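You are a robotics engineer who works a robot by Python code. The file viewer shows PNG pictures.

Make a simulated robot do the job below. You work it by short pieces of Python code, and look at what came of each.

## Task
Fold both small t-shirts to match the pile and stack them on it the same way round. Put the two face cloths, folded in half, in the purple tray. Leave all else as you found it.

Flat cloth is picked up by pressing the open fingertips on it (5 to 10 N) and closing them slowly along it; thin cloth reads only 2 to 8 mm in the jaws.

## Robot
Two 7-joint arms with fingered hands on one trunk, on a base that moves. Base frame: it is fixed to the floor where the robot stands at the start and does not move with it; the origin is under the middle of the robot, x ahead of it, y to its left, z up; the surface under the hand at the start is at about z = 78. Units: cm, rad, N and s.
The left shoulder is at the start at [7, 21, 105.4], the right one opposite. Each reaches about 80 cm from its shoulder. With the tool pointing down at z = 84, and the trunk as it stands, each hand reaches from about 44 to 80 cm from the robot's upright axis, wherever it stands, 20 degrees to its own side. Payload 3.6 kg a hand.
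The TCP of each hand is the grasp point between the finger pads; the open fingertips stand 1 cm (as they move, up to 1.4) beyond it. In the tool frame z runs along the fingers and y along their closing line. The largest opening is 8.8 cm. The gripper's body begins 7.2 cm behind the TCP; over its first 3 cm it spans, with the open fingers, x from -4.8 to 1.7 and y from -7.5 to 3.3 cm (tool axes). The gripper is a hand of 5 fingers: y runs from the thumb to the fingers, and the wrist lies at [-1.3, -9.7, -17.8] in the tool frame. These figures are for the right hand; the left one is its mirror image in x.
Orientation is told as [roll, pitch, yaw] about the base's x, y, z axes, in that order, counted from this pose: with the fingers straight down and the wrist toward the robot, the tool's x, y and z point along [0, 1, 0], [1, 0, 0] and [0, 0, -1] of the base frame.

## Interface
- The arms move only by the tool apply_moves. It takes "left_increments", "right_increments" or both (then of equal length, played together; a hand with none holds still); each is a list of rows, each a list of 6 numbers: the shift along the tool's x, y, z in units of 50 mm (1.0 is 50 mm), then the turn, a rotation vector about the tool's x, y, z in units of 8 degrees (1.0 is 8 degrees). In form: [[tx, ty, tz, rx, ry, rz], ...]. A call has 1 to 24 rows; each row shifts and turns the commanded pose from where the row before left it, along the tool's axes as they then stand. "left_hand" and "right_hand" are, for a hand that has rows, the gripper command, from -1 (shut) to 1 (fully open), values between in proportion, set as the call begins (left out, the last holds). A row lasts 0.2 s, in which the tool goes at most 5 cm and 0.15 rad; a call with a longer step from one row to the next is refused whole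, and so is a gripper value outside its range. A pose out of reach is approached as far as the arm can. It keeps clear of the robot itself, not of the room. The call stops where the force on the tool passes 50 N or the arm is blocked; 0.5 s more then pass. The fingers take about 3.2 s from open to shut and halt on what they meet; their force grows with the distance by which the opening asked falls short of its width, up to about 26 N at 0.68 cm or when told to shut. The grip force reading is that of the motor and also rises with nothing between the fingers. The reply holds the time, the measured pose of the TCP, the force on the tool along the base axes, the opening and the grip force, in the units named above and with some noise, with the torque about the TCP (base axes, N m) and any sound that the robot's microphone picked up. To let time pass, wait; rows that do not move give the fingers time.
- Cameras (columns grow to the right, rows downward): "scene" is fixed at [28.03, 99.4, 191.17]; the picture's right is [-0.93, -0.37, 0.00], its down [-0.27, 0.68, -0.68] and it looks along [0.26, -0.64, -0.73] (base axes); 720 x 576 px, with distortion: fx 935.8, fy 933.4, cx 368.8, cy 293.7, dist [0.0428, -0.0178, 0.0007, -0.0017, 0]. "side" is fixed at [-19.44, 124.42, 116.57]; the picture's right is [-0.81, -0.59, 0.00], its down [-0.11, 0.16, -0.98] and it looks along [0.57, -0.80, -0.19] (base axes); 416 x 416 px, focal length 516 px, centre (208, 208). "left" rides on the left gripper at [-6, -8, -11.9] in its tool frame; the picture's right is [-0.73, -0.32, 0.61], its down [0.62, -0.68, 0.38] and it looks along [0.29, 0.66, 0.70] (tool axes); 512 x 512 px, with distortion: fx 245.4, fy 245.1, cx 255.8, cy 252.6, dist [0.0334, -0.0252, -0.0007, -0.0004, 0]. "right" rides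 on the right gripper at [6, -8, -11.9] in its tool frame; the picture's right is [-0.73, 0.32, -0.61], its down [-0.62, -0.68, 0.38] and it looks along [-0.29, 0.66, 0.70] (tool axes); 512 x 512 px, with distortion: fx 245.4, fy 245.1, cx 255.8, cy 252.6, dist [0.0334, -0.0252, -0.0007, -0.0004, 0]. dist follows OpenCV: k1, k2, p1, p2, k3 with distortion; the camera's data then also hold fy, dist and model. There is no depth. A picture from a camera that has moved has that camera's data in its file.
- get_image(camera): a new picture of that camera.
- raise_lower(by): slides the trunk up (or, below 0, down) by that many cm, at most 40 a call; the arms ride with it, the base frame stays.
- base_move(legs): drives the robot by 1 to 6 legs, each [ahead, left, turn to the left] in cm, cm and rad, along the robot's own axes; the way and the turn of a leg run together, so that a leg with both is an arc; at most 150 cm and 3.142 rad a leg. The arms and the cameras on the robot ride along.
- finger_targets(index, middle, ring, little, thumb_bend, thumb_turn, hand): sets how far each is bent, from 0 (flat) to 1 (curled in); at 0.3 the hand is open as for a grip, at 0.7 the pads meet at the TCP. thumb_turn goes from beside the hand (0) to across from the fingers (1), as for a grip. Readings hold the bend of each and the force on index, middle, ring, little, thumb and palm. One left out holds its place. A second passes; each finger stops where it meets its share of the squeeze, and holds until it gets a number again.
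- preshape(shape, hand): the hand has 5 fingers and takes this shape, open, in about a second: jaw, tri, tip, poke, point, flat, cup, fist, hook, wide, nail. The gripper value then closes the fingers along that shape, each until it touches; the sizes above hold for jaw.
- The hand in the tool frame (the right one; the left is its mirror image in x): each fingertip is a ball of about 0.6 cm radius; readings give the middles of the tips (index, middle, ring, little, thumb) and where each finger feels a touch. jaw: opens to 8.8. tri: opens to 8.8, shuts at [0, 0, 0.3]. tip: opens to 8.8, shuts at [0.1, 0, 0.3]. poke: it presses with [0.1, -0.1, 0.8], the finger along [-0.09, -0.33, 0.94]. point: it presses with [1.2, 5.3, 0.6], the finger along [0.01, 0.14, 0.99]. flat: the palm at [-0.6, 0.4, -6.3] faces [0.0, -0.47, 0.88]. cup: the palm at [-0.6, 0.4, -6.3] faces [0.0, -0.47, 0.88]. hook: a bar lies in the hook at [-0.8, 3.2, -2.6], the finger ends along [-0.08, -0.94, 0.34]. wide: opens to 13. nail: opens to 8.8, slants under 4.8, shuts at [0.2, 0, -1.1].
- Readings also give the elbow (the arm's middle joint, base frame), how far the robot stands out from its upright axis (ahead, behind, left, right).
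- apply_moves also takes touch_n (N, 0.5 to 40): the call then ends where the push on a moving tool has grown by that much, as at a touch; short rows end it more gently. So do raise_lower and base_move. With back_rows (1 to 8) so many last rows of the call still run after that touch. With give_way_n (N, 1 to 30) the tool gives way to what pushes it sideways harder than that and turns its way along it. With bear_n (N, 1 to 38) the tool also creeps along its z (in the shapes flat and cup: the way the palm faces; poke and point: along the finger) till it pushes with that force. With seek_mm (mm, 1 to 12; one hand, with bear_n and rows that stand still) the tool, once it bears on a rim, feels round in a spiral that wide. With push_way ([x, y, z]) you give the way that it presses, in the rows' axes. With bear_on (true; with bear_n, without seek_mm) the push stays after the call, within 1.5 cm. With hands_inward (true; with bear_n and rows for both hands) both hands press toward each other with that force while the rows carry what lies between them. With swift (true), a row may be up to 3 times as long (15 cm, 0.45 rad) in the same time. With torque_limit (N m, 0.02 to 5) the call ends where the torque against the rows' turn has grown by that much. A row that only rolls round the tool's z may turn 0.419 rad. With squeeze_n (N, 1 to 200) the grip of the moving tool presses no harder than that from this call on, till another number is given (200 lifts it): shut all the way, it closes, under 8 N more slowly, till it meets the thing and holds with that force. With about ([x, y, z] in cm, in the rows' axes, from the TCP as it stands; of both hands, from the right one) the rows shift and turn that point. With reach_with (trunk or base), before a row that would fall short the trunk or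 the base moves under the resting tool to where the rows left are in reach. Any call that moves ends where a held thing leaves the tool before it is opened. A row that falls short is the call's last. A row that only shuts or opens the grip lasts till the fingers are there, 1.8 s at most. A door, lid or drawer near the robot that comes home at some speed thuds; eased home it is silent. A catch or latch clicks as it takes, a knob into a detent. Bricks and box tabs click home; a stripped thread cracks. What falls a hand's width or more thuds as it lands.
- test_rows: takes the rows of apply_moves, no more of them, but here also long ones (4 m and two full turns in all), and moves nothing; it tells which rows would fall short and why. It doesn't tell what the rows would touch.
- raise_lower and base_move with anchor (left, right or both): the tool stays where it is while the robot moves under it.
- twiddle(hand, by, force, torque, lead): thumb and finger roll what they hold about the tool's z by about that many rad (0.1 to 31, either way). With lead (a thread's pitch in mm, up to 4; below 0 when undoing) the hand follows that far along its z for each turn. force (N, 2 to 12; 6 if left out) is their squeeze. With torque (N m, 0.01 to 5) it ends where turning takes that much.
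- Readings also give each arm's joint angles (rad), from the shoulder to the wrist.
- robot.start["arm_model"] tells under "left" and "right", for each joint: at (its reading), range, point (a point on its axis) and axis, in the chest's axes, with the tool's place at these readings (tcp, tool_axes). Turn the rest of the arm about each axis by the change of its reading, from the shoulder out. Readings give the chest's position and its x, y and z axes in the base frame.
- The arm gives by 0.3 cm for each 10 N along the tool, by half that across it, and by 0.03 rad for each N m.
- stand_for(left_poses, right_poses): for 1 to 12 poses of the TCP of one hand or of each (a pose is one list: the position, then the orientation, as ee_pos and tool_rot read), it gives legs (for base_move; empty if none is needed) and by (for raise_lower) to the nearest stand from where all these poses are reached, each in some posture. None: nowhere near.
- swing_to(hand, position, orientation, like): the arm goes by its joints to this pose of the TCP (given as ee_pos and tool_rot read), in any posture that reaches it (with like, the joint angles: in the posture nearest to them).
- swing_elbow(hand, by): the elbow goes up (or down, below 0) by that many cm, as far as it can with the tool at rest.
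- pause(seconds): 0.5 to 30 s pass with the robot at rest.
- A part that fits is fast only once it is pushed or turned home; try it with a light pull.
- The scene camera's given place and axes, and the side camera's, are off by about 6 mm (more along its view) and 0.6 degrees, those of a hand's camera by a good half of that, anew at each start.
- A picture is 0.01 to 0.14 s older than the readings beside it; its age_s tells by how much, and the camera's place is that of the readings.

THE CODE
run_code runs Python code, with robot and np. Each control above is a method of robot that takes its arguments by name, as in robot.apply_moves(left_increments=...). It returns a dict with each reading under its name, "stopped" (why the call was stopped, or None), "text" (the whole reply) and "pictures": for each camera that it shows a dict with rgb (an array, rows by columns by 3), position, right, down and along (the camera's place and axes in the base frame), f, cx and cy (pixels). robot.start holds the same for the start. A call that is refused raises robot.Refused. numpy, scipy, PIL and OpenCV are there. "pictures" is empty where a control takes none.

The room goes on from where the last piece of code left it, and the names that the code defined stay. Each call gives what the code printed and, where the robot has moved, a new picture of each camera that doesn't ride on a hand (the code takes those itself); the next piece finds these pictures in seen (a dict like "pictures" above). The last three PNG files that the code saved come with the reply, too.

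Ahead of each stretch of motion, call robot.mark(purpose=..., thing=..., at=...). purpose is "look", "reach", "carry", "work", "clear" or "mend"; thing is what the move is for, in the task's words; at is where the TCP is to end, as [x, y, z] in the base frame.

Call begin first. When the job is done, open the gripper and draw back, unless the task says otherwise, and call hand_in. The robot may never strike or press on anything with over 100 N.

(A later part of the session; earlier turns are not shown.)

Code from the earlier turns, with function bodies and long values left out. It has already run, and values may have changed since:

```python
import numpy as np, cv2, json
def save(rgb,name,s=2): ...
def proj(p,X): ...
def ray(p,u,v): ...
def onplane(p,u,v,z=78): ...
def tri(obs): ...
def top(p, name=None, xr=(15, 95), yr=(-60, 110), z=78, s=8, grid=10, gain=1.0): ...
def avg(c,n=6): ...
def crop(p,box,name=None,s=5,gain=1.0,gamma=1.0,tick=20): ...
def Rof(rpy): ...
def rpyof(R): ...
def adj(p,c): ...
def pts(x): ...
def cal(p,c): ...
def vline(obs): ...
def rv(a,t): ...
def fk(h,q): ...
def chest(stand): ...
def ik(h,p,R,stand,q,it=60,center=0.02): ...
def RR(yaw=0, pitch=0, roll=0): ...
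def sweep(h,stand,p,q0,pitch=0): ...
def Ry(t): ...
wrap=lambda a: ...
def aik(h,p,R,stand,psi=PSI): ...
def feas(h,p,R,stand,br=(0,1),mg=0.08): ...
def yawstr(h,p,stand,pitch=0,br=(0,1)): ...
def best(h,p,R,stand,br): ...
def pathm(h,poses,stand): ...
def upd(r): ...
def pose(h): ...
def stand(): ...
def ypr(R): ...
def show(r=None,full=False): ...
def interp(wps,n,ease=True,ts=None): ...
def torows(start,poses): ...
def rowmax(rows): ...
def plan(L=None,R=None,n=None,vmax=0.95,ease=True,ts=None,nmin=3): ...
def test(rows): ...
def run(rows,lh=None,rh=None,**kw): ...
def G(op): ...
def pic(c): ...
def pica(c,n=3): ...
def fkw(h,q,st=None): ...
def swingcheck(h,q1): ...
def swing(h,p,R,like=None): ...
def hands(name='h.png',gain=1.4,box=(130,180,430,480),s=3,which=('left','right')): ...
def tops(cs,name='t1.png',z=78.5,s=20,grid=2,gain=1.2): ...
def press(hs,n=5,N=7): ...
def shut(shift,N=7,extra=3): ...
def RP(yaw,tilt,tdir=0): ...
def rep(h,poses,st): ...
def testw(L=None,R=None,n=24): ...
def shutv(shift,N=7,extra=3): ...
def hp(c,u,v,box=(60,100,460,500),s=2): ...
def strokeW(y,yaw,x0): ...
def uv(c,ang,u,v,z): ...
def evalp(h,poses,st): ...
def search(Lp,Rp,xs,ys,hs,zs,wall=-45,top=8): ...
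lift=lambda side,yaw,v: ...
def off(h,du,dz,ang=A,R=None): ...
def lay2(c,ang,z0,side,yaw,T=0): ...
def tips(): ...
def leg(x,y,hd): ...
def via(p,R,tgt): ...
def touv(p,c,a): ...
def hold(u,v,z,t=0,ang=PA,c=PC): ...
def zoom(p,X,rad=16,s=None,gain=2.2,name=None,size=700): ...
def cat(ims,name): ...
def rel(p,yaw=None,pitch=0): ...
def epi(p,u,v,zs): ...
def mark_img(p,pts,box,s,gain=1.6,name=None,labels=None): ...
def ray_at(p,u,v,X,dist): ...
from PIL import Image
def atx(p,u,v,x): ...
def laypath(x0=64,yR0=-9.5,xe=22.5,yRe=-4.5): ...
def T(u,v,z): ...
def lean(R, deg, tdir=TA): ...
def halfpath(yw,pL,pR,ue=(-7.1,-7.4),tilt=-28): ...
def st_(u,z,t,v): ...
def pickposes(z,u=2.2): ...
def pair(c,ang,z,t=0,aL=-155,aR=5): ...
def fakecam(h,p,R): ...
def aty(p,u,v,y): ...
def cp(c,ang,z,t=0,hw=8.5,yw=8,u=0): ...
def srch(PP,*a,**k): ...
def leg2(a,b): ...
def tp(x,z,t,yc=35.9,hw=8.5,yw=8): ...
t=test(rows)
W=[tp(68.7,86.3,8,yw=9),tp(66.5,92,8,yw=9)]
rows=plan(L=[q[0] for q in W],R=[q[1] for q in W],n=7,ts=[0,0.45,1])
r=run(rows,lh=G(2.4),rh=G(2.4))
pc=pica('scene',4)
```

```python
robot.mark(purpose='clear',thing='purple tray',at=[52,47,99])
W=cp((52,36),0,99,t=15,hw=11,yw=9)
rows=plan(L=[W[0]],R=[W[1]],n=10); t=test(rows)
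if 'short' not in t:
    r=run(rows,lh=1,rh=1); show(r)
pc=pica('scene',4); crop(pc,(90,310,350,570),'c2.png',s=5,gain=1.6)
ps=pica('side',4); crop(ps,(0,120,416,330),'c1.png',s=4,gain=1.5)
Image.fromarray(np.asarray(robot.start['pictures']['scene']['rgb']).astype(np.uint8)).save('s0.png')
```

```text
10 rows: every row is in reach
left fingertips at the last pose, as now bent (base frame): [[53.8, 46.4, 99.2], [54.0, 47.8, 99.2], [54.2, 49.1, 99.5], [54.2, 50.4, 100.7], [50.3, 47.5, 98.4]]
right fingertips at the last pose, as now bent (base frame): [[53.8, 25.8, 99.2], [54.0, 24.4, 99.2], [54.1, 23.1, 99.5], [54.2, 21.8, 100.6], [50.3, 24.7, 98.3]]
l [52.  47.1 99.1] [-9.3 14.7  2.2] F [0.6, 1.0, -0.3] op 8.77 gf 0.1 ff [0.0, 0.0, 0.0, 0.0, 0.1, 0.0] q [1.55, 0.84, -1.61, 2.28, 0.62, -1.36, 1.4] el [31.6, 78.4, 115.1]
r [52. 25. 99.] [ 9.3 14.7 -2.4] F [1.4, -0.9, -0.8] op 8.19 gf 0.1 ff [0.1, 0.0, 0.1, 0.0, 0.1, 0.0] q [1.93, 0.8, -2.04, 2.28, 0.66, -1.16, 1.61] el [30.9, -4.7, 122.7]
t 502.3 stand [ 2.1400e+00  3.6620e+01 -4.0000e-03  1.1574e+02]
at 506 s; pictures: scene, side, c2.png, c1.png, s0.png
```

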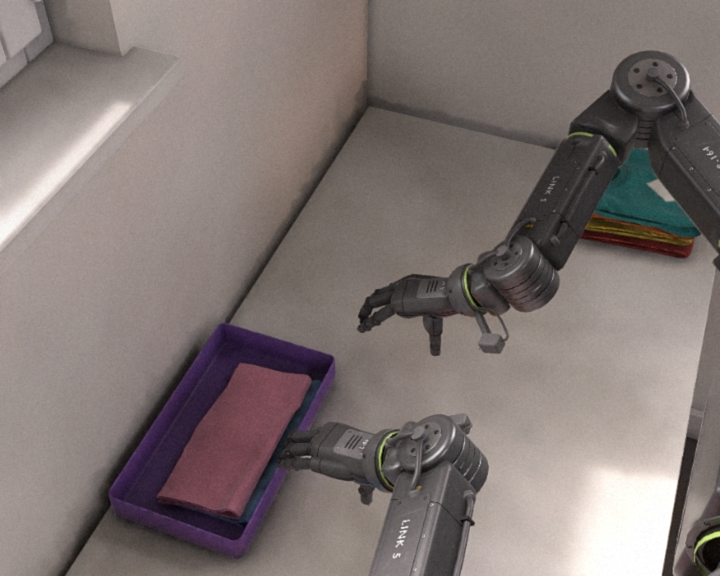

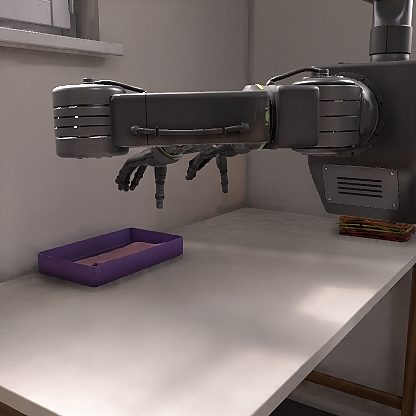

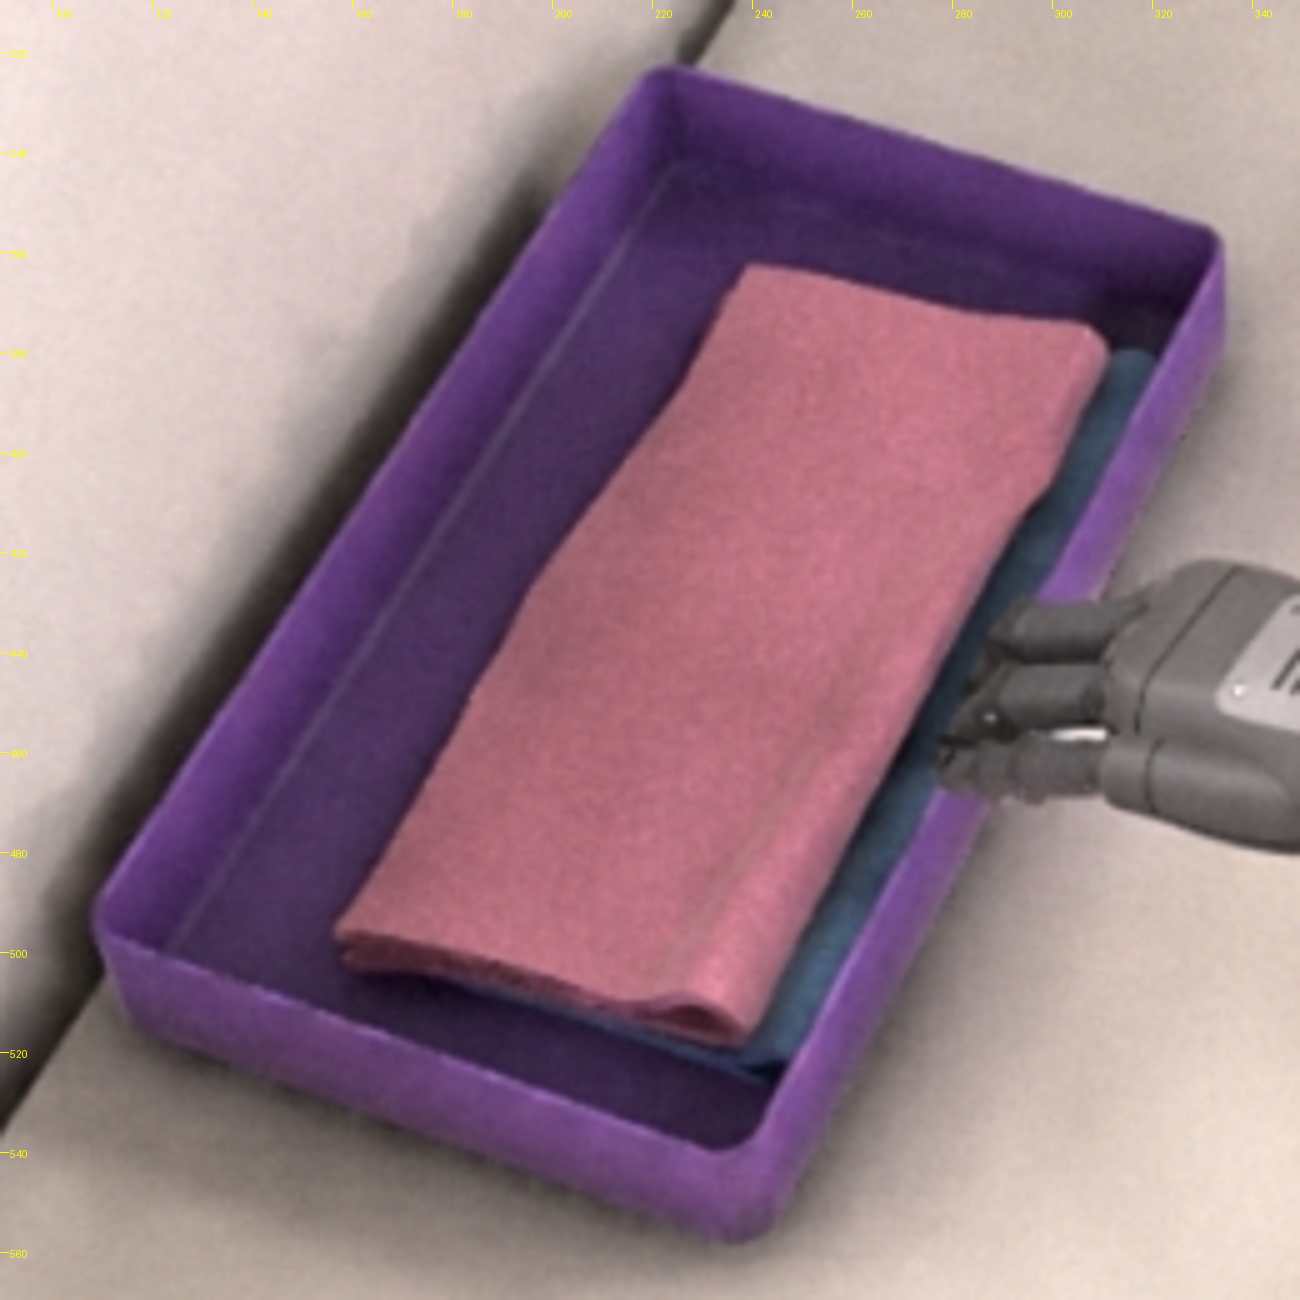

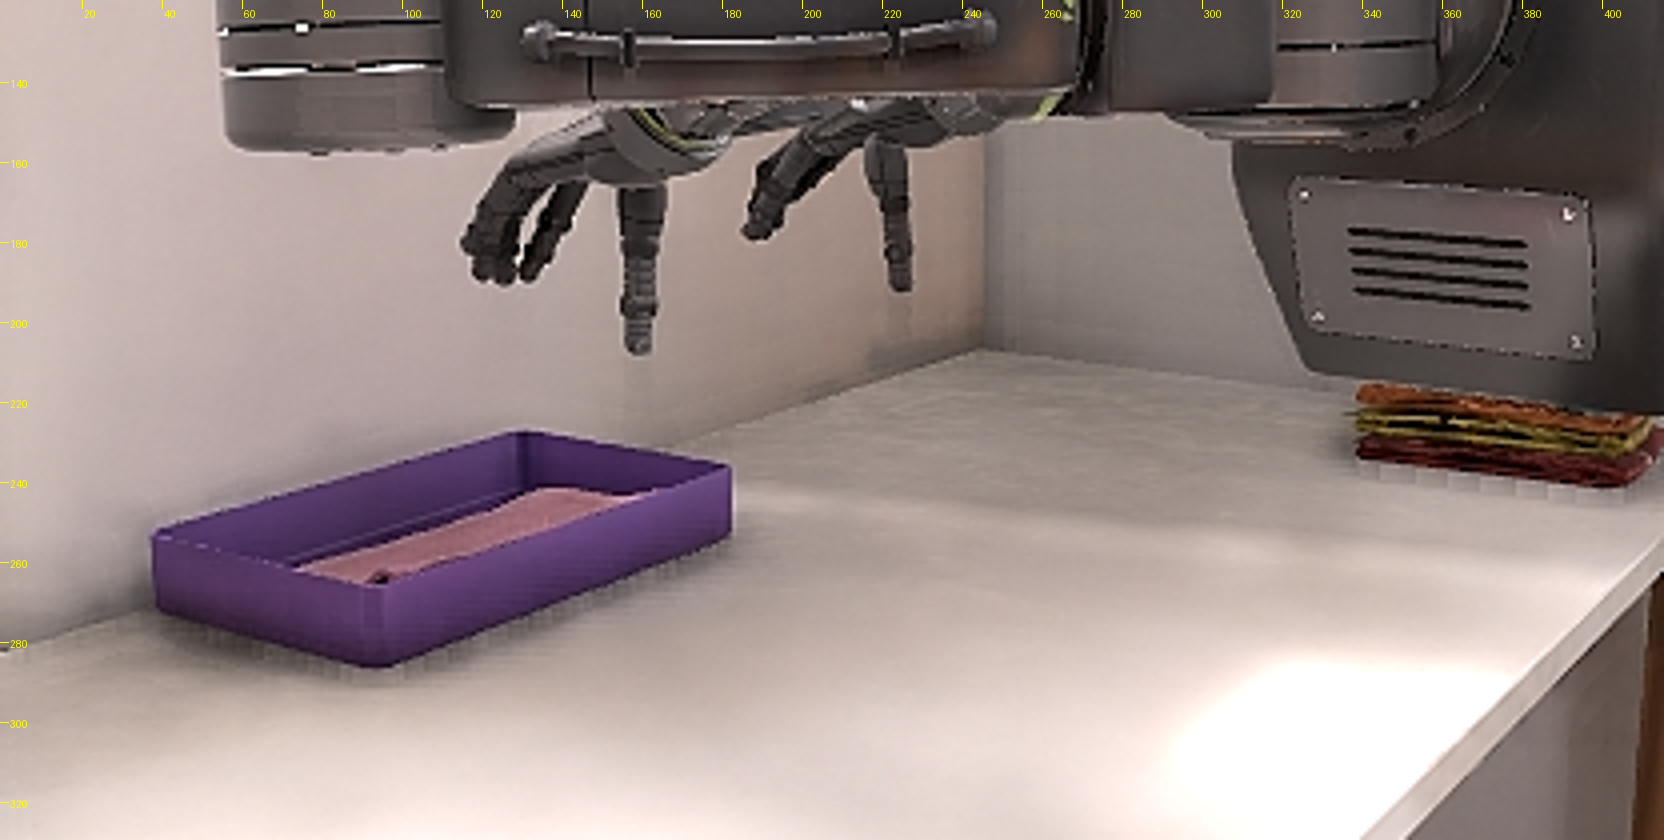

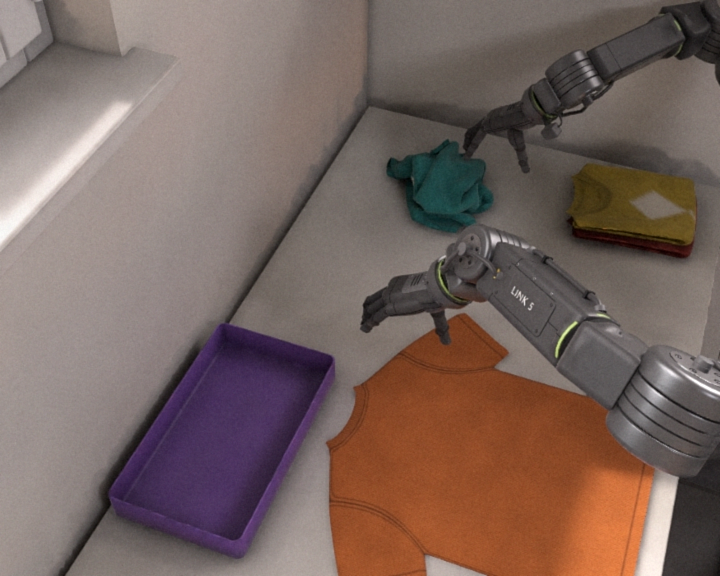

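Request:
hand_in()

```text
Handed in.
```

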